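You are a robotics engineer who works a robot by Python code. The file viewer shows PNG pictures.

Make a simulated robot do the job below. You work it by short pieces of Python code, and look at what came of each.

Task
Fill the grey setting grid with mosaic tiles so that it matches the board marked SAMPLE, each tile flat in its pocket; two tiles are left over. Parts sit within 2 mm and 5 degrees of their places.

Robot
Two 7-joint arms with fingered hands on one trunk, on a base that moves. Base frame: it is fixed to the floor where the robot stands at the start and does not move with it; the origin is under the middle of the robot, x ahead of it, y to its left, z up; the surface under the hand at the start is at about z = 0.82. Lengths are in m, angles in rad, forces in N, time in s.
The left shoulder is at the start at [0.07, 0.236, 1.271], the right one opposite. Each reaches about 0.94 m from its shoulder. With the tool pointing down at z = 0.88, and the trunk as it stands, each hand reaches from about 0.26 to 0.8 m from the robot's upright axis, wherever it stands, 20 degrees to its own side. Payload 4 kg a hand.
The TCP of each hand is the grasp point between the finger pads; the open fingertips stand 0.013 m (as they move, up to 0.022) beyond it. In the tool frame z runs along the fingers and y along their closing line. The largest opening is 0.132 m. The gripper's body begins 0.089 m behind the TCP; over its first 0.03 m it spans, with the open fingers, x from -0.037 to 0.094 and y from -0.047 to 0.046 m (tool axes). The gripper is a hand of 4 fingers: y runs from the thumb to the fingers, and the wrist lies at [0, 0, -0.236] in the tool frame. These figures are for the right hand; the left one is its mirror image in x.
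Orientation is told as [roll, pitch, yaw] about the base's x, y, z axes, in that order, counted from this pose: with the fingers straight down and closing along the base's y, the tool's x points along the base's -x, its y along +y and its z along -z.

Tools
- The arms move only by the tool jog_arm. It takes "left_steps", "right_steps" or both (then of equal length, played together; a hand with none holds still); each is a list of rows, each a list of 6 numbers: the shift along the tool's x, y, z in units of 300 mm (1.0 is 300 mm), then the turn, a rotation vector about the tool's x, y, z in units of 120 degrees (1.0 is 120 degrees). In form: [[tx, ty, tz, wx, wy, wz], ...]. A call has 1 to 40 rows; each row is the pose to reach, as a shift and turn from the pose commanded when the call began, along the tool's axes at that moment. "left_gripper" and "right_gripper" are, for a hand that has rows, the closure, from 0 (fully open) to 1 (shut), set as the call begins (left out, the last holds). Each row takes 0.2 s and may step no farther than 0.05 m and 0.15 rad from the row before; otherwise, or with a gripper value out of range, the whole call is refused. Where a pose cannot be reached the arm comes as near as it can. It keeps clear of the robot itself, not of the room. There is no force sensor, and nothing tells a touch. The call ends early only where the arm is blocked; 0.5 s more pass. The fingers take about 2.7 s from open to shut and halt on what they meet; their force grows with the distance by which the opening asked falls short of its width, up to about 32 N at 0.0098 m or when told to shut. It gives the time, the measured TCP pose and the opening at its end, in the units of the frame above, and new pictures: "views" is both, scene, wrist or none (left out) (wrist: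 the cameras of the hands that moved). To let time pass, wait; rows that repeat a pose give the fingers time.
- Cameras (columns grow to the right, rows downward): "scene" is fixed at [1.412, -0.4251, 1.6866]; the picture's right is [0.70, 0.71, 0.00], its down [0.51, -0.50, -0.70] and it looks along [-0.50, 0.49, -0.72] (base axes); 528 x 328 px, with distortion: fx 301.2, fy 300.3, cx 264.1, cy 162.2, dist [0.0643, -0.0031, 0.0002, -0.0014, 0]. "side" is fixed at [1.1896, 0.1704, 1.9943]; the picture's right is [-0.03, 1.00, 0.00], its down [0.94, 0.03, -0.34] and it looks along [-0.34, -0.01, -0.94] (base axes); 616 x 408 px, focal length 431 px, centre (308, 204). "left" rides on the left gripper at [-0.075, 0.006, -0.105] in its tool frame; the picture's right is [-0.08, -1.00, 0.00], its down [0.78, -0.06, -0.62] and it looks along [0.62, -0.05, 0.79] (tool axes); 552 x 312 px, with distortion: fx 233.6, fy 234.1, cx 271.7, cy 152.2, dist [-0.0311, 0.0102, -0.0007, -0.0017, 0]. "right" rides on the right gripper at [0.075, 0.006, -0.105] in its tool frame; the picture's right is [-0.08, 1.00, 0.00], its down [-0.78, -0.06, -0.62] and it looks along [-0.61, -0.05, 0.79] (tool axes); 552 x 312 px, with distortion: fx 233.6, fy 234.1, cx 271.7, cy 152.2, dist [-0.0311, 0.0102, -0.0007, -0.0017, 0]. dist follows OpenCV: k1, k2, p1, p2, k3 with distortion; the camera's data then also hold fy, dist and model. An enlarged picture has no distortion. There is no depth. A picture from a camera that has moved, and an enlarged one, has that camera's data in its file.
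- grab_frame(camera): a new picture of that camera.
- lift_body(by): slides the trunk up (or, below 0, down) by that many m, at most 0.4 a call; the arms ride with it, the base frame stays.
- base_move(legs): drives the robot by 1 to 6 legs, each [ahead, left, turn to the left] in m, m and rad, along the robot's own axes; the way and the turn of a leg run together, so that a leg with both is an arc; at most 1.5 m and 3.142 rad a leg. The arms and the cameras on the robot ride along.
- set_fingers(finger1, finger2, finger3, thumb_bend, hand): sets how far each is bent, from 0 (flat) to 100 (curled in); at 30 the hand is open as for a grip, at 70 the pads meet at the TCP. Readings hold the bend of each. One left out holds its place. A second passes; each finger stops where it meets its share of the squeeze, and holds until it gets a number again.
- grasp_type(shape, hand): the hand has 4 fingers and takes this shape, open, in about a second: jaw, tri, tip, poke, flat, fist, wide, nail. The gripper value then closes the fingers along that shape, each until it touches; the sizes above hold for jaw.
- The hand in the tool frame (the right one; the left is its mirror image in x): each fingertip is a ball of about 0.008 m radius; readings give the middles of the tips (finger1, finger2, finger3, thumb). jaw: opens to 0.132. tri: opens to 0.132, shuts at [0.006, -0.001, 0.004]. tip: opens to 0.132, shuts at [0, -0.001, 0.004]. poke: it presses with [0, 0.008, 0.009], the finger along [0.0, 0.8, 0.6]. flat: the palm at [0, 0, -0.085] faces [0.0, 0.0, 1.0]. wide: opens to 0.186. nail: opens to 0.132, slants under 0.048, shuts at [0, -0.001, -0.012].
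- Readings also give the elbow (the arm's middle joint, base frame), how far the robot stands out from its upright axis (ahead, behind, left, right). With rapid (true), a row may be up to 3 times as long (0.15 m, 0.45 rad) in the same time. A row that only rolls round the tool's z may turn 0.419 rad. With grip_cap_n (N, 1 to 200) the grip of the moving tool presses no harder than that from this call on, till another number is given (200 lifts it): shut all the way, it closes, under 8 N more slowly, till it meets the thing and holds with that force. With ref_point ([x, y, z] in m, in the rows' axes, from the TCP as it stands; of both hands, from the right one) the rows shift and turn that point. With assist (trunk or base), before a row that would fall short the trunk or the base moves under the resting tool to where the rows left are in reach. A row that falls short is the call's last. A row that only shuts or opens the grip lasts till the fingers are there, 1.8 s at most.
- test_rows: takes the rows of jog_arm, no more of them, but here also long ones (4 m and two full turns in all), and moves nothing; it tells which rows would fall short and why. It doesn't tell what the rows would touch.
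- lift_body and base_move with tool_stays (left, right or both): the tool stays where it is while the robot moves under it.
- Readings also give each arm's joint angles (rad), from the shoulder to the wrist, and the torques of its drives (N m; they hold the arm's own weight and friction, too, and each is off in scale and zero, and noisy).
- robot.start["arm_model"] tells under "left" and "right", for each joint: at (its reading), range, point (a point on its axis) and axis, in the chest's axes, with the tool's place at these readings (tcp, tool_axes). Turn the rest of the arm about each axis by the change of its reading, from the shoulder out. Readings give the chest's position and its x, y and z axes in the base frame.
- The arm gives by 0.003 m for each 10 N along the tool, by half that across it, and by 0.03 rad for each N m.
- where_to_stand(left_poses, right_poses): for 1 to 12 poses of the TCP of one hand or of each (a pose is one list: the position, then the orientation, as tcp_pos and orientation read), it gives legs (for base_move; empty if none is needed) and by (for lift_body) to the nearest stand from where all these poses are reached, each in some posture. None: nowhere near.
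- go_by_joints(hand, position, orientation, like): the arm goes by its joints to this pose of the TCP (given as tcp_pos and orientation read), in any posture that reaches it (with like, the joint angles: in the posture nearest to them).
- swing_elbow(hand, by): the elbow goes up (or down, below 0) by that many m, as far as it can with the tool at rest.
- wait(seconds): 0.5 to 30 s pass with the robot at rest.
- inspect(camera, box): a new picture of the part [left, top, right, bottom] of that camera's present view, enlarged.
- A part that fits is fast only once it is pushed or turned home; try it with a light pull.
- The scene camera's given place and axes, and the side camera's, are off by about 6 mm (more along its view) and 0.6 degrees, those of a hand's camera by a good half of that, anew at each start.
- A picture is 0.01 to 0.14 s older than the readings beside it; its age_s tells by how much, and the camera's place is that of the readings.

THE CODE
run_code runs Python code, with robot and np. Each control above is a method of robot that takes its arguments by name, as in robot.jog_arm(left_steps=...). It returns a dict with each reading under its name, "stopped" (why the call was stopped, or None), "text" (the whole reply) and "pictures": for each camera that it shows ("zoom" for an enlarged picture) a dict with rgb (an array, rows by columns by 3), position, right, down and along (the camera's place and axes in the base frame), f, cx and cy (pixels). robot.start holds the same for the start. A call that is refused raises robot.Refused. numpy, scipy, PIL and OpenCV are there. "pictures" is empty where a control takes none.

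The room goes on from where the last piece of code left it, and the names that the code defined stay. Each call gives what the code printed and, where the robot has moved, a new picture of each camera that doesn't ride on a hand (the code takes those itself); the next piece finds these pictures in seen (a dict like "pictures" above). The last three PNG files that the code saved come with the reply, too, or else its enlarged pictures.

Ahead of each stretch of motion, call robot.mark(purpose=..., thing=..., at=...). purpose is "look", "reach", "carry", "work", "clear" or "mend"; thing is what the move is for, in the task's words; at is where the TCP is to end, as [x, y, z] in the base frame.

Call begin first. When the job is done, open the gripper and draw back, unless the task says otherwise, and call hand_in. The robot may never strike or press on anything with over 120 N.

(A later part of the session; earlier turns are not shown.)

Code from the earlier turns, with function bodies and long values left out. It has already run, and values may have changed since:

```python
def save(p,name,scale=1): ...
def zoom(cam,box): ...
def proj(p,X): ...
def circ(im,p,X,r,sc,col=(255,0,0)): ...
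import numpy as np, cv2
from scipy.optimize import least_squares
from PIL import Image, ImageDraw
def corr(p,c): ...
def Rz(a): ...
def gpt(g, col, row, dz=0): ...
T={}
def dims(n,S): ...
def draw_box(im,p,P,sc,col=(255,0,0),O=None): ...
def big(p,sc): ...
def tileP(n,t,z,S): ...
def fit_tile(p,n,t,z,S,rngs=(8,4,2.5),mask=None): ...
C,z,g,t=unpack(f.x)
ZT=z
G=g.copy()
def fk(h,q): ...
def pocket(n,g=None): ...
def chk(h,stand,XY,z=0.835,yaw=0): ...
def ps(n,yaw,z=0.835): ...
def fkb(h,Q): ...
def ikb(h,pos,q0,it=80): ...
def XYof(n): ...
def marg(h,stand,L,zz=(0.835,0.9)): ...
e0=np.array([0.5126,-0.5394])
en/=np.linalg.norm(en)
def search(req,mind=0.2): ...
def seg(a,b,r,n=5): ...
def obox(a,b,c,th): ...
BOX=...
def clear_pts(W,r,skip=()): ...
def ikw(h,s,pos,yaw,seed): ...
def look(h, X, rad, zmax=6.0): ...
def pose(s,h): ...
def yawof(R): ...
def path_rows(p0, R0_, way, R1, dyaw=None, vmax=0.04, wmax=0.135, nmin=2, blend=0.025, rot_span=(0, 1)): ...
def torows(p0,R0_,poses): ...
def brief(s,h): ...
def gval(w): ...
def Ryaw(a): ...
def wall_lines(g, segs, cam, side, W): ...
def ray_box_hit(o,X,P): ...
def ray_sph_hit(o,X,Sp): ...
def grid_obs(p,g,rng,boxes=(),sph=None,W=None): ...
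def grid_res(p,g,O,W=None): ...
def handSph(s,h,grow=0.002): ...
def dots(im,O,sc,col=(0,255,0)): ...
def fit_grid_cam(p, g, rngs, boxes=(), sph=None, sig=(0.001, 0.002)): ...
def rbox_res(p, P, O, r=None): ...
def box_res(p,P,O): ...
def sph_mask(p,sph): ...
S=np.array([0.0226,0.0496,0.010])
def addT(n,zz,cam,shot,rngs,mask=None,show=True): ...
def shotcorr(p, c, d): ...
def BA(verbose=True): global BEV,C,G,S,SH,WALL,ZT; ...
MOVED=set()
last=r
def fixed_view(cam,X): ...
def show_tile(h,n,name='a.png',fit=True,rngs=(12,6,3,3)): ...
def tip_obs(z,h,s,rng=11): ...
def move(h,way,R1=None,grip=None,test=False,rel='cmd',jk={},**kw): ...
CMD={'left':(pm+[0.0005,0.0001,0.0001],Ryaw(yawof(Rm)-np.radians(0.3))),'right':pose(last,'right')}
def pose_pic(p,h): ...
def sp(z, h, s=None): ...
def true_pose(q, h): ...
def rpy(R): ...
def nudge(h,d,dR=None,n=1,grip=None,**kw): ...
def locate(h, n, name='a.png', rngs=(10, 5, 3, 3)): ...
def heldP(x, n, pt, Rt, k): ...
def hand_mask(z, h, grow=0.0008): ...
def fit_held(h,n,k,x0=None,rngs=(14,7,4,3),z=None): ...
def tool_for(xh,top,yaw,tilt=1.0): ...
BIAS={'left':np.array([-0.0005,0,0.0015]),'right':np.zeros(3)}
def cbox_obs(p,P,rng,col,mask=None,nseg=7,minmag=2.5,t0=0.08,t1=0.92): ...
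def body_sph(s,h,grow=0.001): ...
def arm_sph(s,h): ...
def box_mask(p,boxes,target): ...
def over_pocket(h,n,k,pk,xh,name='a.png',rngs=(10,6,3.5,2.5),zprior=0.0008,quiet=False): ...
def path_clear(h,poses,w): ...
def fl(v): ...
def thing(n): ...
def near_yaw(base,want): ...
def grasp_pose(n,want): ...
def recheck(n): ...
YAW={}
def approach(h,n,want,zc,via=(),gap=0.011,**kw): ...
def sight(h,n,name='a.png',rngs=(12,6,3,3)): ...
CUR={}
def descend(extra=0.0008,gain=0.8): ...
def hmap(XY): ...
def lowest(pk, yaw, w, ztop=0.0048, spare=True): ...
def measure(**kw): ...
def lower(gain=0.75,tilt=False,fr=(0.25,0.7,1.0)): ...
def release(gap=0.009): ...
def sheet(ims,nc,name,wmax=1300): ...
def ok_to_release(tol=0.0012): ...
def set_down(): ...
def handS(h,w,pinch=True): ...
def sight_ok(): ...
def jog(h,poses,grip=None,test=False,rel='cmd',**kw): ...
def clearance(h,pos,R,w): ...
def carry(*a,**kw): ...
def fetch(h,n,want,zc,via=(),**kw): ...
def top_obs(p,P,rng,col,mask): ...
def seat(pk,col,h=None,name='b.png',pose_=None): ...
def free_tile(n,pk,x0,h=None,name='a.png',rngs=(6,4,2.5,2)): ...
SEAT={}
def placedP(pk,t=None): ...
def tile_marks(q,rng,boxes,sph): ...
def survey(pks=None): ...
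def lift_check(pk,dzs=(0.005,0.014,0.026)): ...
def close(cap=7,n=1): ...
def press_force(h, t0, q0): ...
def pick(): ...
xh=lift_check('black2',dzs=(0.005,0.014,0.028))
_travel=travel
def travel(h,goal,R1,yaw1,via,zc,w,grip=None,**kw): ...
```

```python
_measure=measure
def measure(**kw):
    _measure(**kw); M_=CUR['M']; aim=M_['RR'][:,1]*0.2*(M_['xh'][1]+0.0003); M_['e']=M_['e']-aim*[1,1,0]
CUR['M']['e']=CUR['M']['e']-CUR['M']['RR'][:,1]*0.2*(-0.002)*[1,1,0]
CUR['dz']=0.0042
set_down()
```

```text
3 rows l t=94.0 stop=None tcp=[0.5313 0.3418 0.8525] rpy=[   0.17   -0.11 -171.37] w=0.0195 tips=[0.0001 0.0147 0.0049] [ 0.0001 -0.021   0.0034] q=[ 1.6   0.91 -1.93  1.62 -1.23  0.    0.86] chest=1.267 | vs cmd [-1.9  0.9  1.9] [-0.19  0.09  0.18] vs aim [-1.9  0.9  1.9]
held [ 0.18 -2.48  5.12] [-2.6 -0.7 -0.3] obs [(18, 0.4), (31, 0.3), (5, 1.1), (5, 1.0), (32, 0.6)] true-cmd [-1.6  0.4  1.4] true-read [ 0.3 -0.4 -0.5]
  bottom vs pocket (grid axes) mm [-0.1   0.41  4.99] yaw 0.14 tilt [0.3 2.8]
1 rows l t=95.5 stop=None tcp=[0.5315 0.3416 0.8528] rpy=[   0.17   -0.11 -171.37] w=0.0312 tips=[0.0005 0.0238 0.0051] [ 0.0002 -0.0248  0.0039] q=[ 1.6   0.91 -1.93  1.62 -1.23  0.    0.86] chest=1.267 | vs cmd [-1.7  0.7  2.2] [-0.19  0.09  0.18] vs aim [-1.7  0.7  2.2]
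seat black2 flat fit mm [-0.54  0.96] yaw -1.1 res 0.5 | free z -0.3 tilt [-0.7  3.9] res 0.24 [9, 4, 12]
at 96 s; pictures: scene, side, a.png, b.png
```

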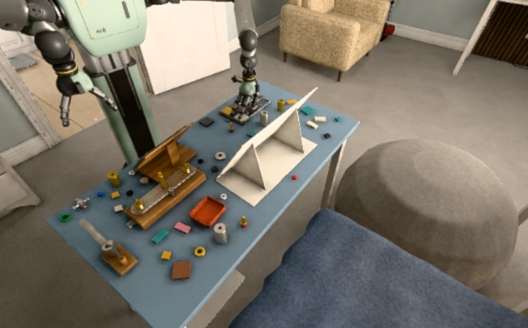

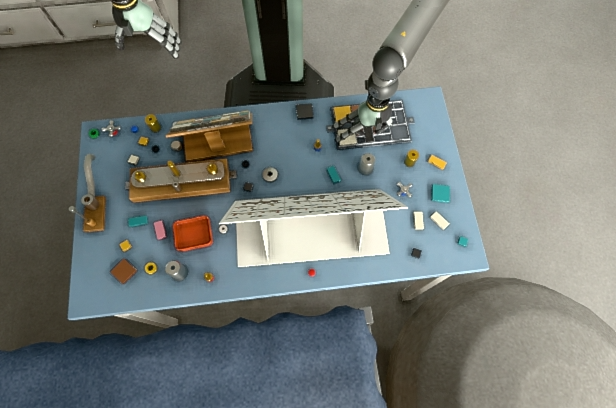

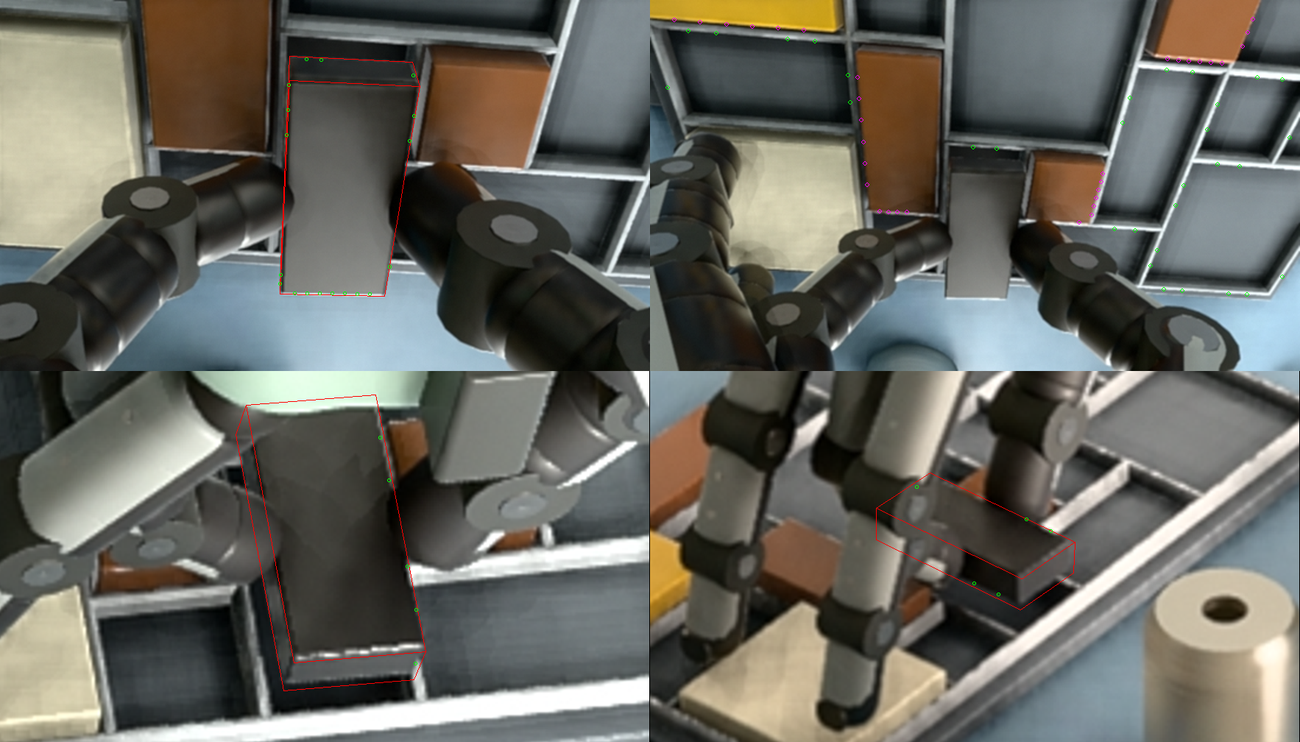

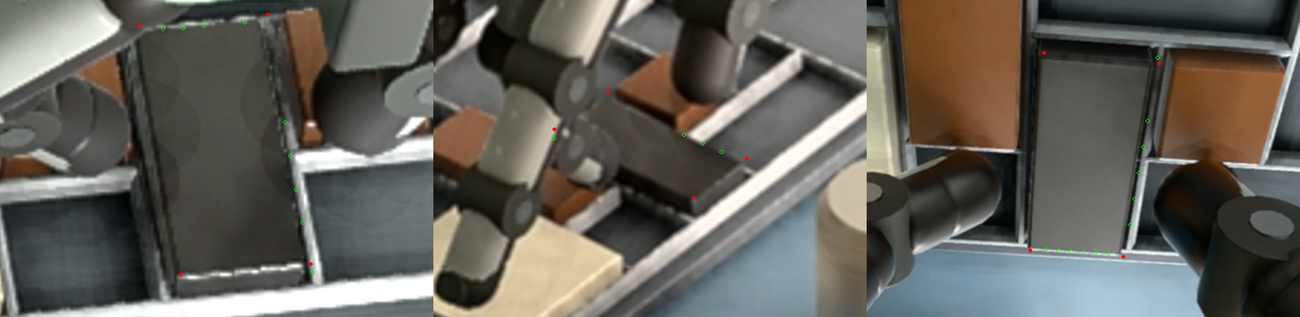

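```python
q=fixed_view('side',[0.69,0.2,0.83]); t,O,e=fit_tile(q,'t2B',T['t2B'],ZT,S,rngs=(4,2.5)); 
O=cbox_obs(q,tileP('t2B',t,ZT,S),2.5,'t'); f=least_squares(lambda x:box_res(q,tileP('t2B',x,ZT,S),O),t,loss='cauchy',x_scale=[1e-3,1e-3,.03]); print(T['t2B'],t,f.x,np.degrees(f.x[2])); T['t2B']=f.x
im=big(q,2); draw_box(im,q,tileP('t2B',T['t2B'],ZT,S),2)
d=ImageDraw.Draw(im); a=proj(q,np.array([[0.705,0.3675,0.825],[0.757,-0.043,0.825]]))*2; d.line([tuple(a[0]),tuple(a[1])],fill=(0,255,0))
pg,R,k,w,yaw=grasp_pose('t2B',204); R=Ryaw(yaw-np.radians(5))
for s_ in handS('left',0.034):
    if s_[2]>-0.012: circ(im,q,pg+R@s_[:3],s_[3],2)
im.save('a.png')
z=zoom('scene',[205,165,245,195]); z['cam']='scene'; q=corr(z,C['scene']); im=big(q,2); d=ImageDraw.Draw(im); a=proj(q,np.array([[0.705,0.3675,0.825],[0.757,-0.043,0.825],[0.9065,-0.0258,1.0835]]))*2; d.line([tuple(x) for x in a],fill=(0,255,0)); im.save('b.png')
```

```text
[0.6645 0.2395 0.4424] [0.6643 0.2385 0.4197] [0.6644 0.2384 0.4316] 24.726469702764206
at 96 s; pictures: a.png, b.png
```

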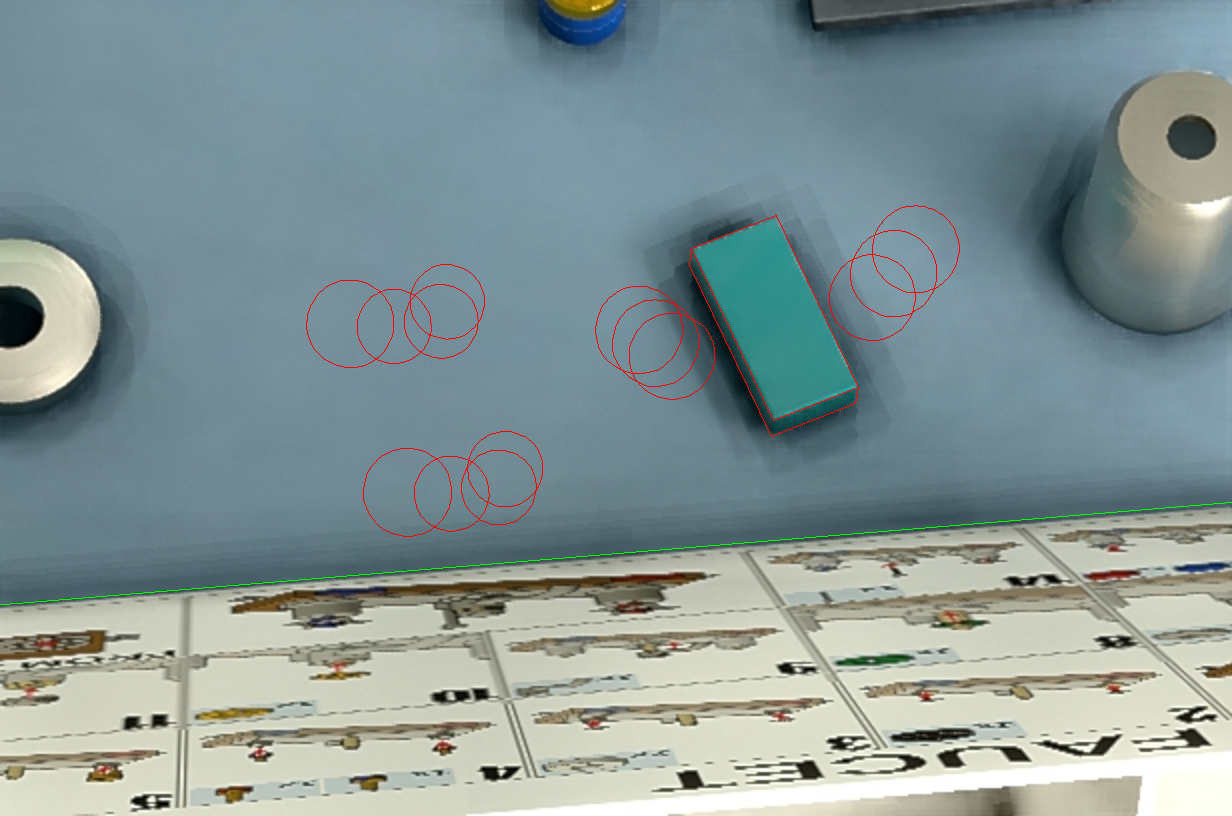

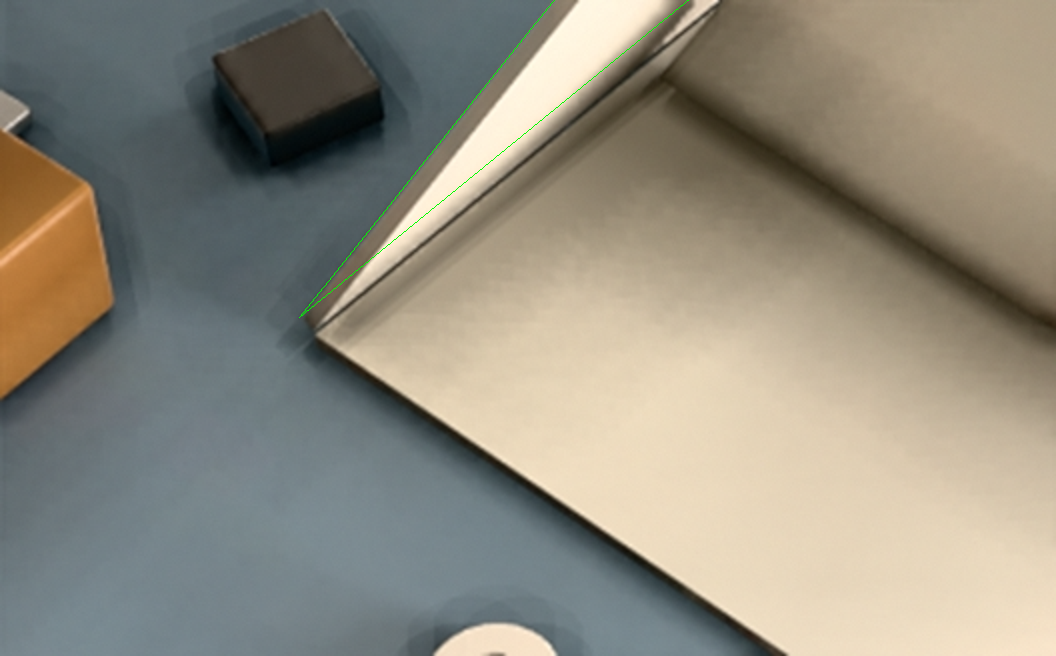

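```python
c_,R_,hs_=obox([0.705,0.3675,0.825],[0.757,-0.043,0.825],[0.854,0.389,1.0835],0.006); nn=R_[:,2]*np.sign(R_[0,2]); BOX['instr']=(c_+nn*0.003,R_,hs_)
OFF={'t2B':np.radians(-3)}
def grasp_pose(n,want):
    yaw=near_yaw(T[n][2],want); k=int(round((yaw-T[n][2])/(np.pi/2)))%2; yaw=yaw+OFF.get(n,0); R=Ryaw(yaw)
    return np.r_[T[n][:2],ZT+0.0145]+R@[0,0.0003,0],R,k,dims(n,S)[1-k],yaw
pg,R,k,w,yaw=grasp_pose('t2B',204); print(clearance('left',pg,R,0.034))
approach('left','t2B',204,0.897,via=[(0.60,0.265)])
x=seat('black2','k')
```

```text
(np.float64(0.006516064462816924), 'instrbase')
plan 9 rows; clearance 0.014 cart; every row is in reach left fingertips at the last pose, as now bent (base frame): [[0.681, 0.136, 0.866], [0.674, 0.216, 0.851], [0.724, 0.153, 0.867], [0.656, 0.261, 0.852]]
9 rows l t=98.4 stop=None tcp=[0.6639 0.2384 0.8566] rpy=[   0.11   -0.11 -158.37] w=0.0326 tips=[-0.0002  0.0245  0.0052] [ 0.0002 -0.0264  0.0041] q=[ 1.6   0.37 -2.04  0.97 -1.2   0.27  1.03] chest=1.266 | vs cmd [-1.6  0.3  2.2] [-0.15  0.06 -0.09] vs aim [-1.6  0.3  2.2]
sight t2B 30 rms 0.31 true-read [-0.3 -0.1 -1. ] true-cmd [-1.9  0.3  1.2] to go [  0.9  -0.3 -21.2] yaw 0.6
seat black2 flat fit mm [0.3  0.81] yaw -0.2 res 0.11 | free z -0.1 tilt [-1.4  3.5] res 0.03 [9, 0]
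at 98 s; pictures: scene, side, a.png, b.png
```

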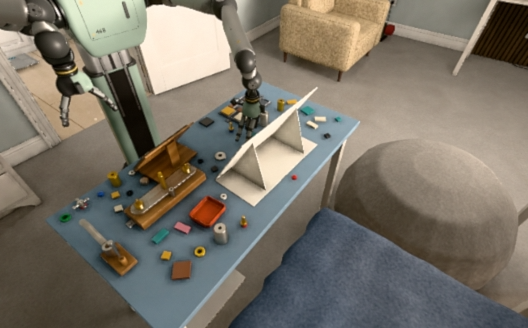

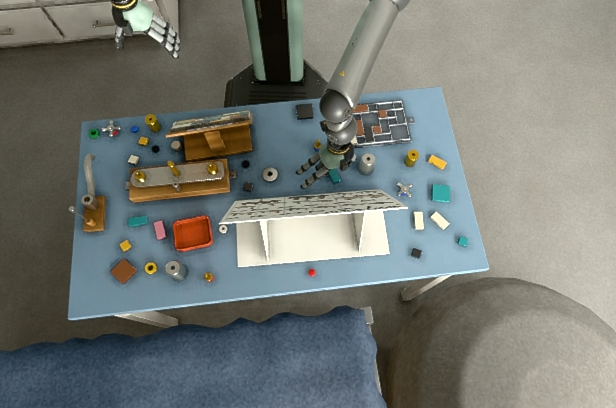

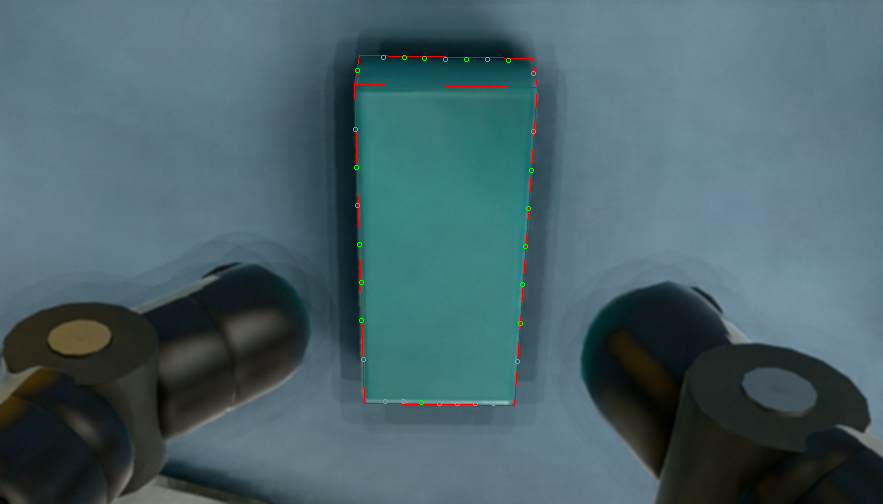

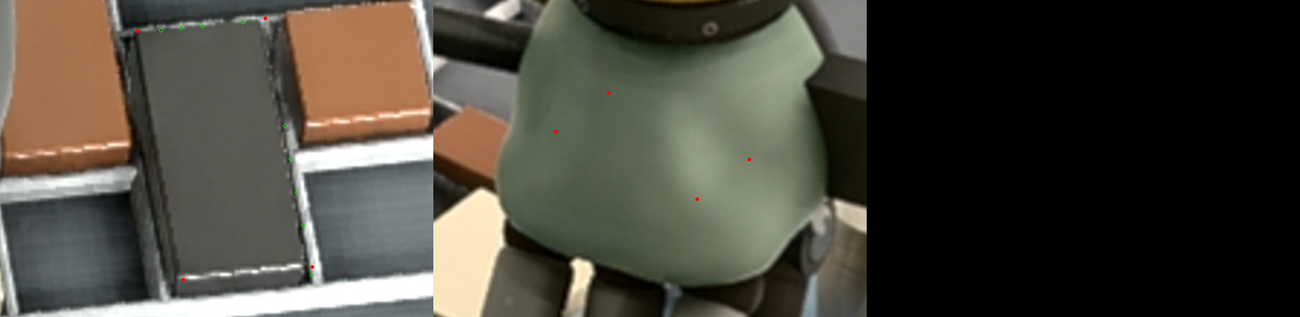

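```python
pick()
carry('teal2v',189,0.9,via=[(0.59,0.265),(0.53,0.33,0.892)],zc2=0.878,xh=np.r_[0,-0.0003,0.0048,0,0,np.radians(-2.5)])
```

```text
4 rows l t=99.6 stop=None tcp=[0.6662 0.238  0.8348] rpy=[   0.06   -0.11 -157.85] w=0.0328 tips=[-0.0002  0.0245  0.0052] [ 0.0002 -0.0264  0.0041] q=[ 1.55  0.34 -2.04  0.91 -1.17  0.27  1.02] chest=1.266 | vs cmd [0.  0.1 2.4] [-0.1   0.08 -0.14] vs aim [0.  0.1 2.4]
  height over table 14.9 dtorque [-1.5  -1.1  -0.79  0.07  0.01  0.05 -0.01]
  press ~4.0 N
1 rows l t=101.1 stop=None tcp=[0.666  0.2379 0.8345] rpy=[   0.06   -0.23 -157.85] w=0.0197 tips=[0.0004 0.0166 0.0048] [ 0.     -0.0193  0.0032] q=[ 1.55  0.34 -2.04  0.91 -1.17  0.27  1.02] chest=1.266 | vs cmd [-0.2  0.   2.1] [-0.14  0.19 -0.14] vs aim [-0.2  0.   2.1]
lowest [-0.8 -1.3] release at -0.1
plan 13 rows; clearance 0.007 instrbase; every row is in reach left fingertips at the last pose, as now bent (base frame): [[0.453, 0.348, 0.856], [0.465, 0.424, 0.848], [0.499, 0.352, 0.857], [0.459, 0.46, 0.85]]
13 rows l t=104.9 stop=None tcp=[0.4615 0.4397 0.8525] rpy=[   0.23   -0.29 -171.03] w=0.0197 tips=[0.0004 0.0166 0.0048] [ 0.0006 -0.0176  0.0035] q=[ 1.75  1.19 -2.13  1.76 -1.17 -0.    0.7 ] chest=1.267 | vs cmd [-1.3 -1.1  0.3] [-0.27  0.25  0.16] vs aim [-1.3 -1.1  0.3]
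held [-0.61 -0.4   4.98] [-0.4  0.3 -2.4] obs [(22, 0.4), (26, 0.7), (11, 0.4), (9, 0.5), (12, 0.1)] true-cmd [-0.6 -1.9  0.6] true-read [ 0.7 -0.8  0.3]
  bottom vs pocket (grid axes) mm [-0.53 -1.93  5.89] yaw 2.53 tilt [-0.2  0.5]
at 105 s; pictures: scene, side, a.png
```

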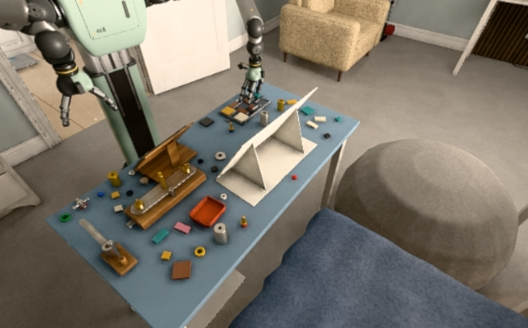

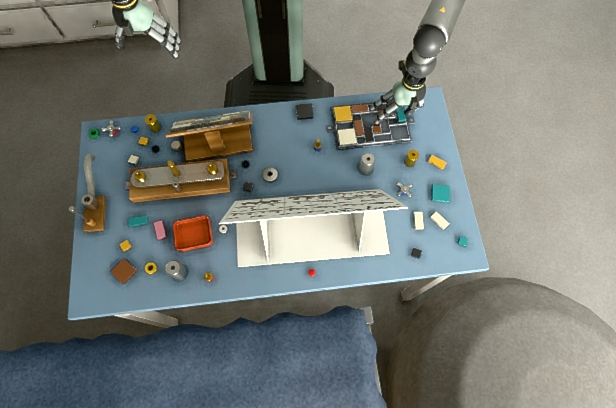

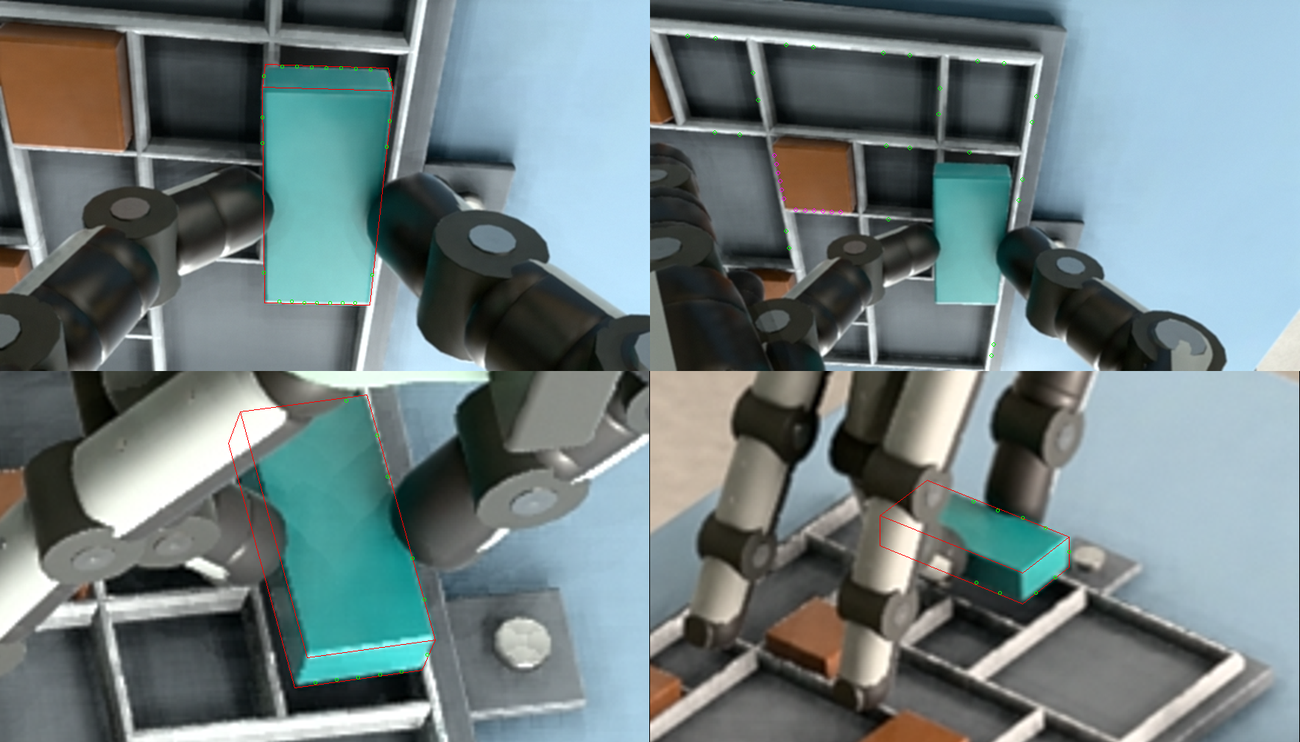

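```python
def travel(h,goal,R1,yaw1,via,zc,w,grip=None,**kw):
    y=yawof(R1); yaw1=y+2*np.pi*np.round((yaw1-y)/(2*np.pi))
    return _travel(h,goal,R1,yaw1,via,max(zc,CMD[h][0][2]+0.004),w,grip,**kw)
set_down()
```

```text
3 rows l t=105.8 stop=None tcp=[0.4625 0.4422 0.8469] rpy=[   0.23   -0.46 -173.55] w=0.0197 tips=[0.0004 0.0166 0.0048] [ 0.0006 -0.0176  0.0035] q=[ 1.74  1.19 -2.13  1.74 -1.16 -0.    0.65] chest=1.267 | vs cmd [-0.6 -0.1  0.7] [-0.28  0.43  0.16] vs aim [-0.6 -0.1  0.7]
held [-0.65 -0.37  4.98] [-0.3  0.5 -2.5] obs [(22, 0.5), (26, 0.7), (12, 0.4), (10, 0.4), (12, 0.1)] true-cmd [-0.5 -1.2  1.7] true-read [ 0.1 -1.1  1. ]
  bottom vs pocket (grid axes) mm [0.15 0.23 1.07] yaw 0.07 tilt [-0.1  0.4]
1 rows l t=107.3 stop=None tcp=[0.4624 0.4422 0.8471] rpy=[   0.23   -0.4  -173.55] w=0.0309 tips=[0.     0.0243 0.0052] [ 0.0003 -0.0242  0.0041] q=[ 1.74  1.19 -2.13  1.74 -1.16 -0.    0.65] chest=1.267 | vs cmd [-0.7 -0.1  0.9] [-0.27  0.37  0.16] vs aim [-0.7 -0.1  0.9]
seat teal2v flat fit mm [-0.06  0.49] yaw 0.2 res 0.26 | free z 0.08 tilt [-1.  -0.4] res 0.24 [10, 7, 19]
at 107 s; pictures: scene, side, a.png, b.png
```

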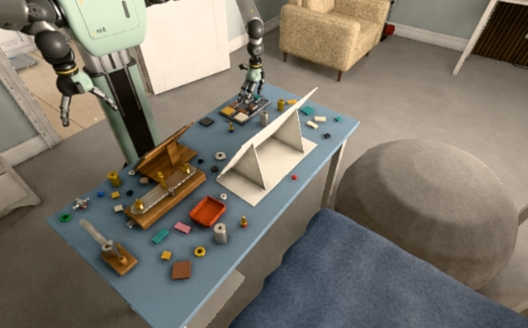

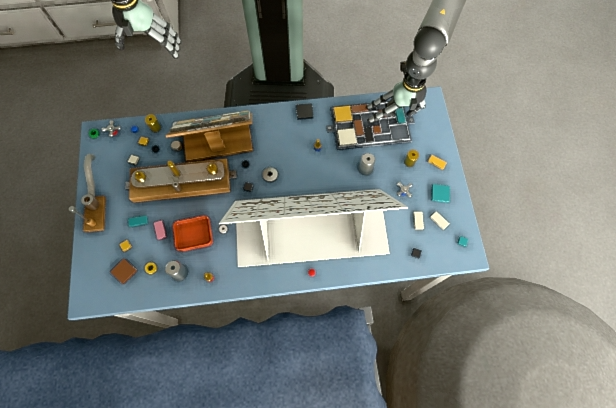

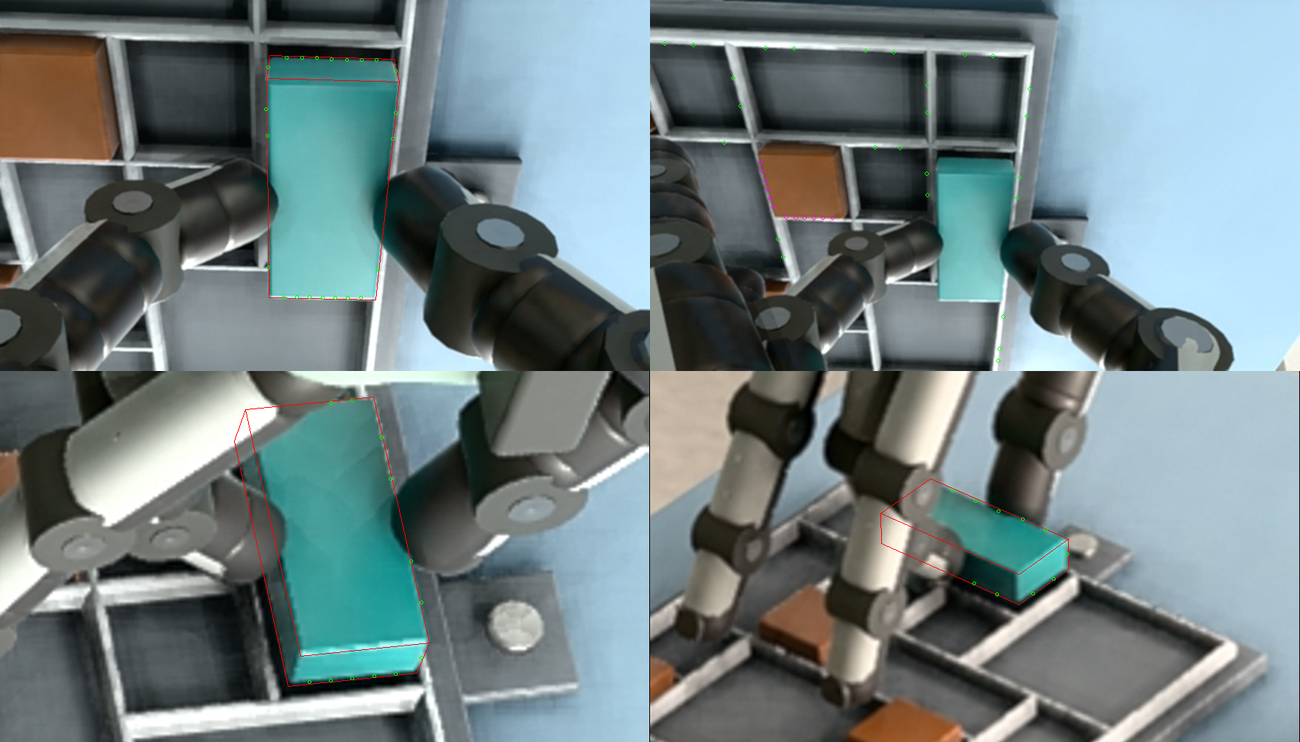

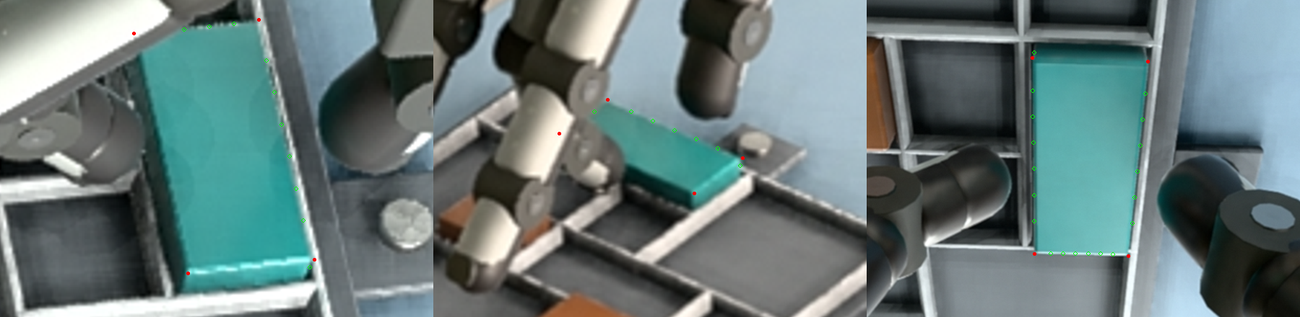

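```python
def stand_eval(h,stands,L,zz=(0.835,0.9)):
    W=np.array([[*XYof(n),z] for n in L for z in zz]); P=[]
    for bx,by,th,cz in stands: P.append((W-[bx,by,cz])@Rz(th)-[0.008,0,0])
    P=np.concatenate(P)
    if h=='left': P=P*[1,-1,1]
    Q,err,mg,pts,_=ikb('right',P,[1.5,0.6,-1.9,1.7,-1.2,0,1],it=60)
    m=np.where(err<0.001,np.minimum(mg,(Q[:,3]-0.35)*0.7),-err*5); m=np.minimum(m,(np.hypot(P[:,0],P[:,1])-0.24)*3)
    return m.reshape(len(stands),len(L),-1).min(2),Q.reshape(len(stands),len(L),-1,7)
L=['t1','k1B','y2','teal4','white2h','teal1','black1f']
cand=[(bx,by,th,cz) for bx in np.arange(0.1,0.31,0.025) for by in np.arange(0.0,0.46,0.05) for th in np.arange(-0.6,0.21,0.2) for cz in(1.27,1.32,1.37) if (np.array([bx,by])-e0)@en>0.14 and np.hypot(bx-0.39,by-0.54)>0.36]
cand=[s for s in cand if marg('left',s,L).min()>-0.05]; print(len(cand))
m,Q=stand_eval('left',cand,L); o=np.argsort(-m.min(1))[:10]
for i in o: print(np.round(cand[i],3),m[i].round(2),round((np.array(cand[i][:2])-e0)@en,2))
save(zoom('scene',[40,0,200,150]),'a.png',2)
```

```text
16
[ 0.25  0.   -0.4   1.37] [0.08 0.35 0.51 0.04 0.1  0.08 0.15] 0.18
[ 0.15  0.1  -0.6   1.37] [0.02 0.19 0.52 0.02 0.02 0.13 0.08] 0.26
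[ 0.175  0.25  -0.2    1.37 ] [0.24 0.02 0.3  0.16 0.01 0.28 0.05] 0.22
[ 0.2   0.05 -0.4   1.37] [0.01 0.24 0.63 0.02 0.03 0.12 0.09] 0.22
[ 0.125  0.25  -0.4    1.37 ] [ 0.11 -0.    0.38  0.14  0.01  0.27  0.05] 0.26
[ 0.175  0.05  -0.6    1.37 ] [-0.01  0.23  0.44  0.05  0.09  0.13  0.14] 0.25
[ 0.25  0.   -0.2   1.37] [-0.03  0.21  0.56  0.04  0.07  0.12  0.12] 0.18
[ 0.225  0.    -0.4    1.37 ] [-0.03  0.25  0.57  0.06  0.11  0.12  0.16] 0.2
[0.275 0.    0.    1.37 ] [-0.04  0.08  0.41  0.04  0.05  0.15  0.11] 0.15
[0.2  0.2  0.   1.37] [ 0.01 -0.05  0.29  0.17  0.03  0.28  0.07] 0.2
at 107 s; pictures: a.png
```

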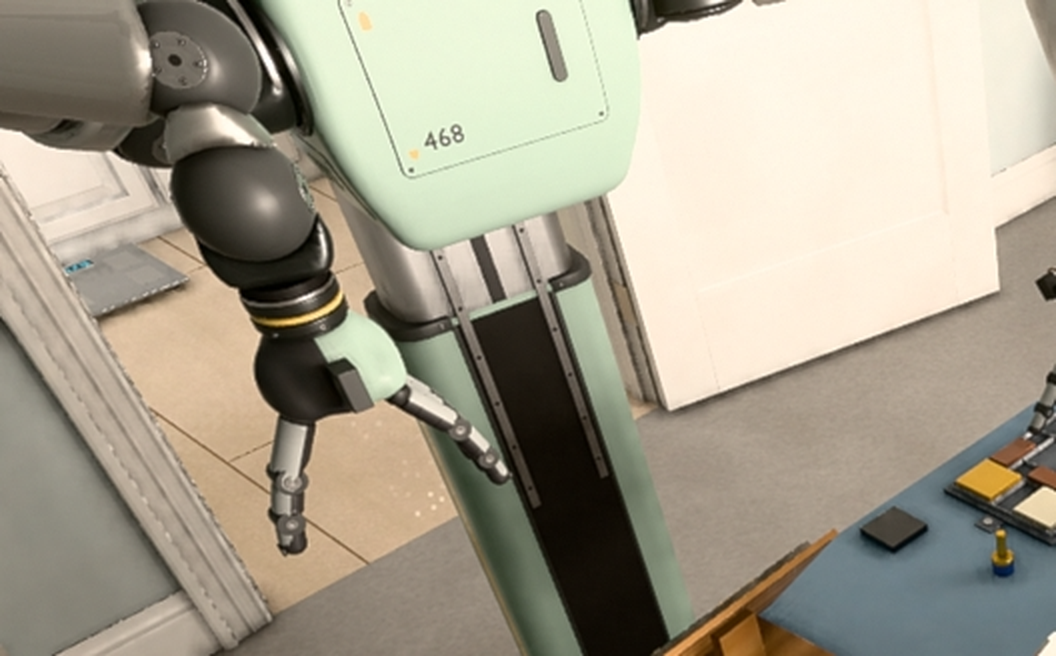

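```python
def stand_eval2(h,stands,Lt,Lp,zt=(0.835,0.895),zp=(0.845,0.875)):
    m1,Q1=stand_eval(h,stands,Lt,zt); m2,Q2=stand_eval(h,stands,Lp,zp); return np.c_[m1,m2],np.concatenate([Q1,Q2],1)
Lt=['t1','k1B','y2']; Lp=['teal4','white2h','teal1','black1f']
cand=[(bx,by,th,cz) for bx in np.arange(0.1,0.31,0.025) for by in np.arange(0.0,0.41,0.04) for th in np.arange(-0.6,0.21,0.15) for cz in(1.35,1.39,1.43) if (np.array([bx,by])-e0)@en>0.14 and np.hypot(bx-0.39,by-0.54)>0.36]
def sh(s): return np.array(s[:2])+Rz(s[2])[:2,:2]@[0.074,0.236]
cand=[s for s in cand if 0.60<max(np.linalg.norm(np.r_[T[n][:2]-sh(s),s[3]-1.07]) for n in('t1','k1B'))<0.675]; print(len(cand))
m,Q=stand_eval2('left',cand,Lt,Lp); o=np.argsort(-m.min(1))[:14]
for i in o: print(np.round(cand[i],3),m[i].round(2),round((np.array(cand[i][:2])-e0)@en,2),sh(cand[i]).round(2))
print(Q[o[0]].round(2))
```

```text
228
[ 0.275  0.04  -0.45   1.43 ] [0.29 0.48 0.57 0.21 0.28 0.23 0.3 ] 0.15 [0.44 0.22]
[ 0.225  0.08  -0.6    1.43 ] [0.26 0.43 0.49 0.21 0.26 0.24 0.29] 0.19 [0.42 0.23]
[ 0.25  0.08 -0.6   1.43] [0.38 0.53 0.43 0.2  0.26 0.21 0.29] 0.17 [0.44 0.23]
[ 0.275  0.08  -0.6    1.43 ] [0.47 0.61 0.36 0.19 0.27 0.19 0.29] 0.14 [0.47 0.23]
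[ 0.2   0.12 -0.6   1.43] [0.26 0.38 0.61 0.19 0.2  0.26 0.24] 0.21 [0.39 0.27]
[ 0.25  0.08 -0.3   1.43] [0.18 0.33 0.61 0.19 0.19 0.27 0.22] 0.17 [0.39 0.28]
[ 0.25  0.08 -0.45  1.43] [0.31 0.45 0.6  0.18 0.22 0.23 0.24] 0.17 [0.42 0.26]
[ 0.275  0.08  -0.15   1.43 ] [0.19 0.31 0.6  0.19 0.18 0.29 0.21] 0.14 [0.38 0.3 ]
[ 0.175  0.16  -0.6    1.43 ] [0.24 0.3  0.58 0.19 0.18 0.3  0.21] 0.23 [0.37 0.31]
[ 0.225  0.12  -0.45   1.43 ] [0.31 0.4  0.56 0.17 0.18 0.26 0.2 ] 0.19 [0.39 0.3 ]
[ 0.275  0.04  -0.3    1.43 ] [0.17 0.39 0.65 0.2  0.24 0.25 0.27] 0.15 [0.42 0.24]
[ 0.15  0.2  -0.6   1.43] [0.19 0.18 0.57 0.22 0.17 0.36 0.2 ] 0.25 [0.34 0.35]
[ 0.175  0.2   -0.45   1.43 ] [0.23 0.19 0.54 0.24 0.17 0.38 0.2 ] 0.22 [0.34 0.38]
[ 0.225  0.12  -0.6    1.43 ] [0.39 0.49 0.56 0.17 0.2  0.22 0.23] 0.19 [0.42 0.27]
[[[ 0.7   1.28 -1.68  0.77 -0.67  0.43  1.  ]
  [ 0.85  1.45 -1.69  0.98 -0.79  0.35  1.  ]]

 [[ 0.86  1.25 -1.65  1.04 -0.8   0.16  1.  ]
  [ 1.    1.38 -1.67  1.22 -0.92  0.11  1.  ]]

 [[ 0.31  1.67 -1.82  1.7  -0.06 -0.04  1.  ]
  [ 0.65  1.87 -1.99  1.86 -0.25 -0.04  1.  ]]

 [[ 0.06  1.48 -1.75  2.21  0.16 -0.73  1.  ]
  [ 0.07  1.56 -1.77  2.3   0.17 -0.74  1.  ]]

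 [[-0.16  1.48 -1.77  2.15  0.45 -0.63  1.  ]
  [-0.17  1.55 -1.79  2.24  0.49 -0.63  1.  ]]

 [[ 0.35  1.48 -1.72  2.2  -0.26 -0.7   1.  ]
  [ 0.4   1.56 -1.74  2.29 -0.31 -0.71  1.  ]]

 [[-0.09  1.53 -1.78  2.12  0.35 -0.56  1.  ]
  [-0.09  1.61 -1.8   2.21  0.38 -0.56  1.  ]]]
at 107 s; pictures: none, as the robot has not moved
```

```python
def resync(h,off=np.zeros(3)):
    p,R=pose(last,h); CMD[h]=(p-off,Ryaw(yawof(R)))
robot.mark(purpose='reach',thing=thing('y2'),at=fl([*T['y2'][:2],ZT+0.0145]))
before={k_:pose(last,k_)[0] for k_ in('left','right')}; c0=last['chest position'][2]
r=robot.lift_body(by=0.16); last=r; print(brief(r,'left')); print(brief(r,'right'))
for k_ in('left','right'): CMD[k_]=(CMD[k_][0]+[0,0,r['chest position'][2]-c0],CMD[k_][1])
STAND=(0.175,0.2,-0.45)
rel=Rz(-STAND[2])@(np.array([0.605,0.548,0])-[STAND[0],STAND[1],0]); goal=np.r_[rel[:2],0.935]; print(goal)
y1=T['y2'][2]-STAND[2]
ps_=path_rows(*CMD['left'],[goal],Ryaw(y1),dyaw=y1-YAW['left']); print(len(ps_),jog('left',ps_,test=True)['text'])
for t_ in np.linspace(0,1,6):
    th=STAND[2]*t_; 
    V=lambda a:(np.eye(2) if abs(a)<1e-9 else np.array([[np.sin(a),-(1-np.cos(a))],[1-np.cos(a),np.sin(a)]])/a)
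    leg=np.linalg.solve(V(STAND[2]),np.array(STAND[:2])); b=np.r_[V(th)@leg*t_,0]
    print(b,(b+Rz(th)@goal).round(3),clearance('left',b+Rz(th)@goal,Ryaw(y1+th),0.034),(b+Rz(th)@pose(last,'right')[0]).round(3))
print(leg)
```

```text
l t=109.8 stop=None tcp=[0.4634 0.4415 1.0056] rpy=[   0.23   -0.4  -173.55] w=0.0311 tips=[0.     0.0243 0.0052] [ 0.0003 -0.0242  0.0041] q=[ 1.75  1.19 -2.15  1.75 -1.16  0.    0.65] chest=1.425
r t=109.8 stop=None tcp=[ 0.4191 -0.2697  1.2203] rpy=[ 0.23 -0.17  0.06] w=0.1318 tips=[-0.0001  0.0739  0.0057] [ 0.0002 -0.0742  0.0041] q=[ 2.38  0.93 -2.19  2.25 -1.33  0.39  1.22] chest=1.425
[0.2358 0.5004 0.935 ]
15 every row is in reach
left fingertips at the last pose, as now bent (base frame): [[0.136, 0.534, 0.949], [0.211, 0.503, 0.933], [0.132, 0.488, 0.948], [0.26, 0.498, 0.934]]
[0. 0. 0.] [0.236 0.5   0.935] (np.float64(0.3236558003416513), 'brass') [ 0.419 -0.27   1.22 ]
[0.0275 0.046  0.    ] [0.307 0.523 0.935] (np.float64(0.2582824395102148), 'brass') [ 0.421 -0.26   1.22 ]
[0.059  0.0893 0.    ] [0.381 0.539 0.935] (np.float64(0.19470613115598934), 'brass') [ 0.423 -0.251  1.22 ]
[0.0943 0.1297 0.    ] [0.455 0.549 0.935] (np.float64(0.1362270866889003), 'brass') [ 0.426 -0.242  1.22 ]
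[0.1331 0.1666 0.    ] [0.53  0.552 0.935] (np.float64(0.08582185268890972), 'brass') [ 0.43  -0.233  1.22 ]
[0.175 0.2   0.   ] [0.605 0.548 0.935] (np.float64(0.06561249146764303), 'brass') [ 0.435 -0.225  1.22 ]
[0.127 0.236]
at 110 s; pictures: scene, side
```

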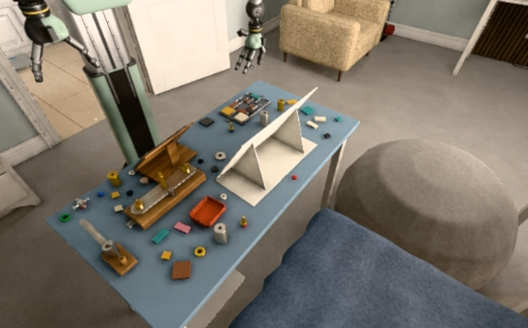

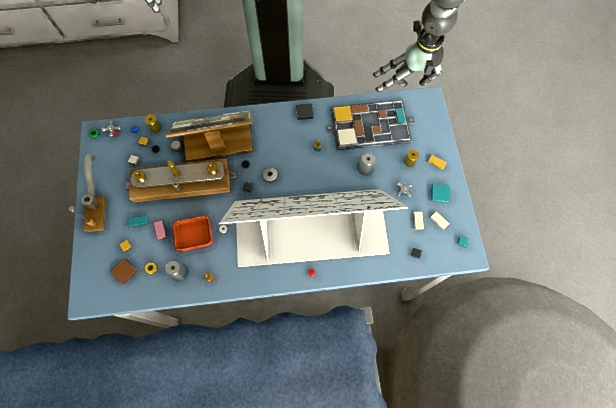

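```python
survey(); q=fixed_view('scene',gpt(G,4,2.5)); save(q,'a.png',2)
r=jog('left',ps_,grip=gval(0.0337)); YAW['left']=y1
pre={k_:pose(last,k_) for k_ in('left','right')}; b0=last['robot x, y, heading']
r=robot.base_move(legs=[[float(leg[0]),float(leg[1]),float(STAND[2])]]); last=r; print(r['text'])
```

```text
seat brown2v flat fit mm [-0.4   0.61] yaw 0.7 res 0.29 | free z 0.18 tilt [-1.2 -0.5] res 0.2 [13, 10]
seat brown2h flat fit mm [ 0.21 -0.03] yaw 0.6 res 0.19 | free z 0.18 tilt [-1.5  0.5] res 0.14 [12, 8]
seat brown1f flat fit mm [-0.58  0.15] yaw 0.6 res 0.17 | free z -0.39 tilt [-0.6  1.5] res 0.14 [11, 6]
seat brown1n flat fit mm [-0.59  0.2 ] yaw 0.3 res 0.19 | free z -0.22 tilt [-1.4  1.3] res 0.23 [10, 6]
seat yellow4 flat fit mm [-0.42  0.12] yaw 0.3 res 0.11 | free z -0.24 tilt [0.3 0.4] res 0.1 [14, 12]
seat white4 flat fit mm [-0.16  0.5 ] yaw 0.0 res 0.17 | free z -0.09 tilt [0.  0.2] res 0.18 [14, 13]
seat black2 flat fit mm [0.27 0.74] yaw -0.0 res 0.24 | free z -0.72 tilt [-1.   4.4] res 0.05 [9, 3]
seat teal2v flat fit mm [-0.23  0.53] yaw 0.0 res 0.2 | free z -0.04 tilt [-0.7  0.5] res 0.16 [12, 9]
15 rows l t=113.3 stop=None tcp=[0.2351 0.5002 0.9386] rpy=[ 0.    0.11 83.65] w=0.0327 tips=[0.     0.0243 0.0052] [-0.0006 -0.0261  0.0041] q=[ 1.47  1.81 -2.13  2.09 -0.96 -0.29 -1.5 ] chest=1.424 | vs cmd [-0.7 -0.2  3.6] [-0.11  0.01 -0.17] vs aim [-0.7 -0.2  3.6]
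time: 115.8
left_tcp_pos: [0.6056, 0.5468, 0.9384]
left_orientation: [-0.001, 0.005, 1.013]
left_width: 0.0327
left_shape: tip
left_bend: [1.0, 60.0, 2.0, 60.0]
left_fingertips: [[-0.0238, 0.1021, -0.0117], [0.0, 0.0243, 0.0052], [0.0228, 0.1006, -0.0093], [-0.0006, -0.0261, 0.0041]]
left_joint angles: [1.471, 1.806, -2.135, 2.091, -0.963, -0.286, -1.492]
left_joint torques: [2.26, 2.3, 5.77, 1.88, -0.07, -0.03, 0.01]
left_elbow: [0.4405, 0.7163, 1.4109]
right_tcp_pos: [0.437, -0.2251, 1.2206]
right_orientation: [0.001, -0.003, -0.448]
right_width: 0.1318
right_shape: jaw
right_bend: [30.0, 30.0, 30.0, 30.0]
right_fingertips: [[0.023, 0.0743, 0.005], [-0.0001, 0.0739, 0.0057], [-0.0236, 0.074, 0.0054], [0.0002, -0.0742, 0.0041]]
right_joint angles: [2.384, 0.925, -2.187, 2.244, -1.333, 0.396, 1.22]
right_joint torques: [16.4, -7.06, 9.87, -3.23, -0.21, -0.04, -0.01]
right_elbow: [0.1758, -0.3573, 1.5791]
trunk travel left (down, up): [-0.903, 0.037]
robot x, y, heading: [0.1769, 0.1983, -0.445]
stands out: [0.468, 0.288, 0.65, 0.574]
chest position: [0.1807, 0.1985, 1.4237]
chest axes: [[0.9009, -0.4339, -0.0025], [0.4339, 0.901, -0.0015], [0.0029, 0.0003, 1.0]]
at 116 s; pictures: scene, side, a.png
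```

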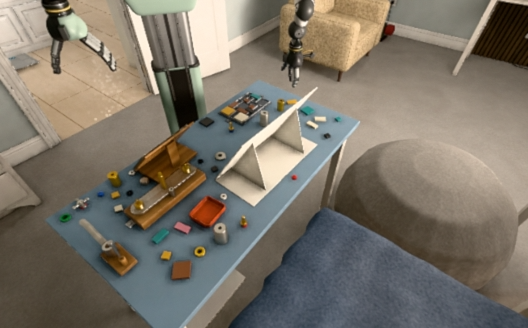

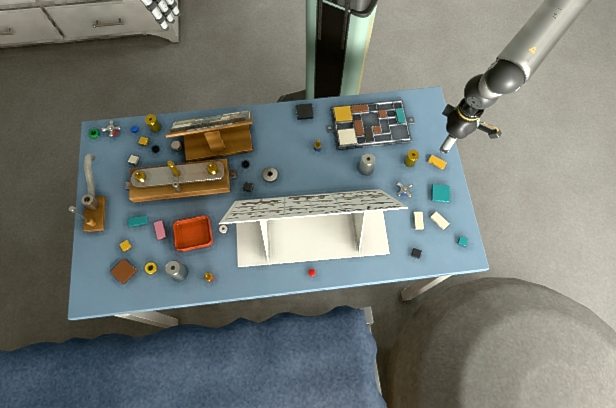

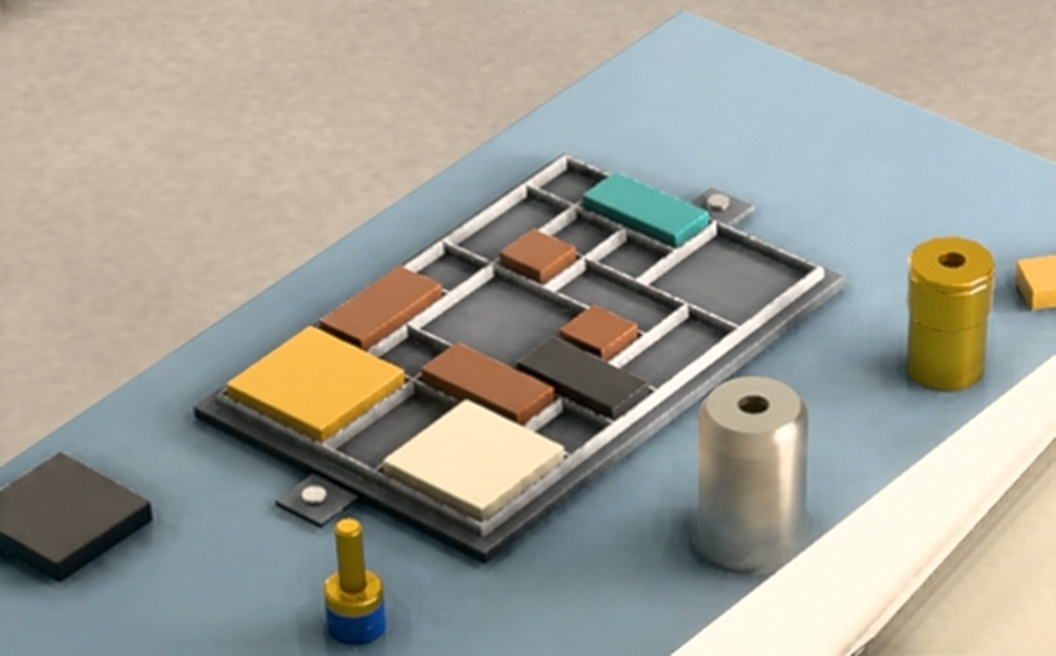

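```python
SEAT.pop('black2',None)
def after_base(pre):
    dth=np.mean([(yawof(pose(last,k_)[1])-yawof(pre[k_][1])+np.pi)%(2*np.pi)-np.pi for k_ in pre]); Rt=Rz(dth)
    for k_ in pre:
        CMD[k_]=(pose(last,k_)[0]-Rt@(pre[k_][0]-CMD[k_][0]),Rt@CMD[k_][1]); YAW[k_]+=dth; BIAS[k_]=Rt@BIAS[k_]
    print(np.degrees(dth),{k_:CMD[k_][0] for k_ in pre})
after_base(pre); BIAS['left']=np.array([-0.0005,0.0003,0.002])
for m in('y2','t4','w2A','w2B','t1','k1B'): recheck(m)
z,t,O,e=show_tile('left','y2',rngs=(20,10,4,3))
Image.open('a.png').resize((700,400)).save('a.png')
```

```text
-25.668738406850565 {'left': array([0.6063, 0.5467, 0.9348]), 'right': array([ 0.4379, -0.2274,  1.2172])}
recheck y2 18 0.2 [-0.1  0.1 -0. ]
recheck t4 18 0.6 [ 0.  0. -0.]
recheck w2A 18 0.3 [ 0.  -0.  -0.2]
recheck w2B 18 0.4 [0.1 0.  0.6]
recheck t1 18 0.3 [-0.   0.  -0.1]
recheck k1B 18 0.2 [-0.  -0.  -0.1]
fit y2 18 0.74 [ 0.7 -0.2 -0.3]
at 116 s; pictures: a.png
```

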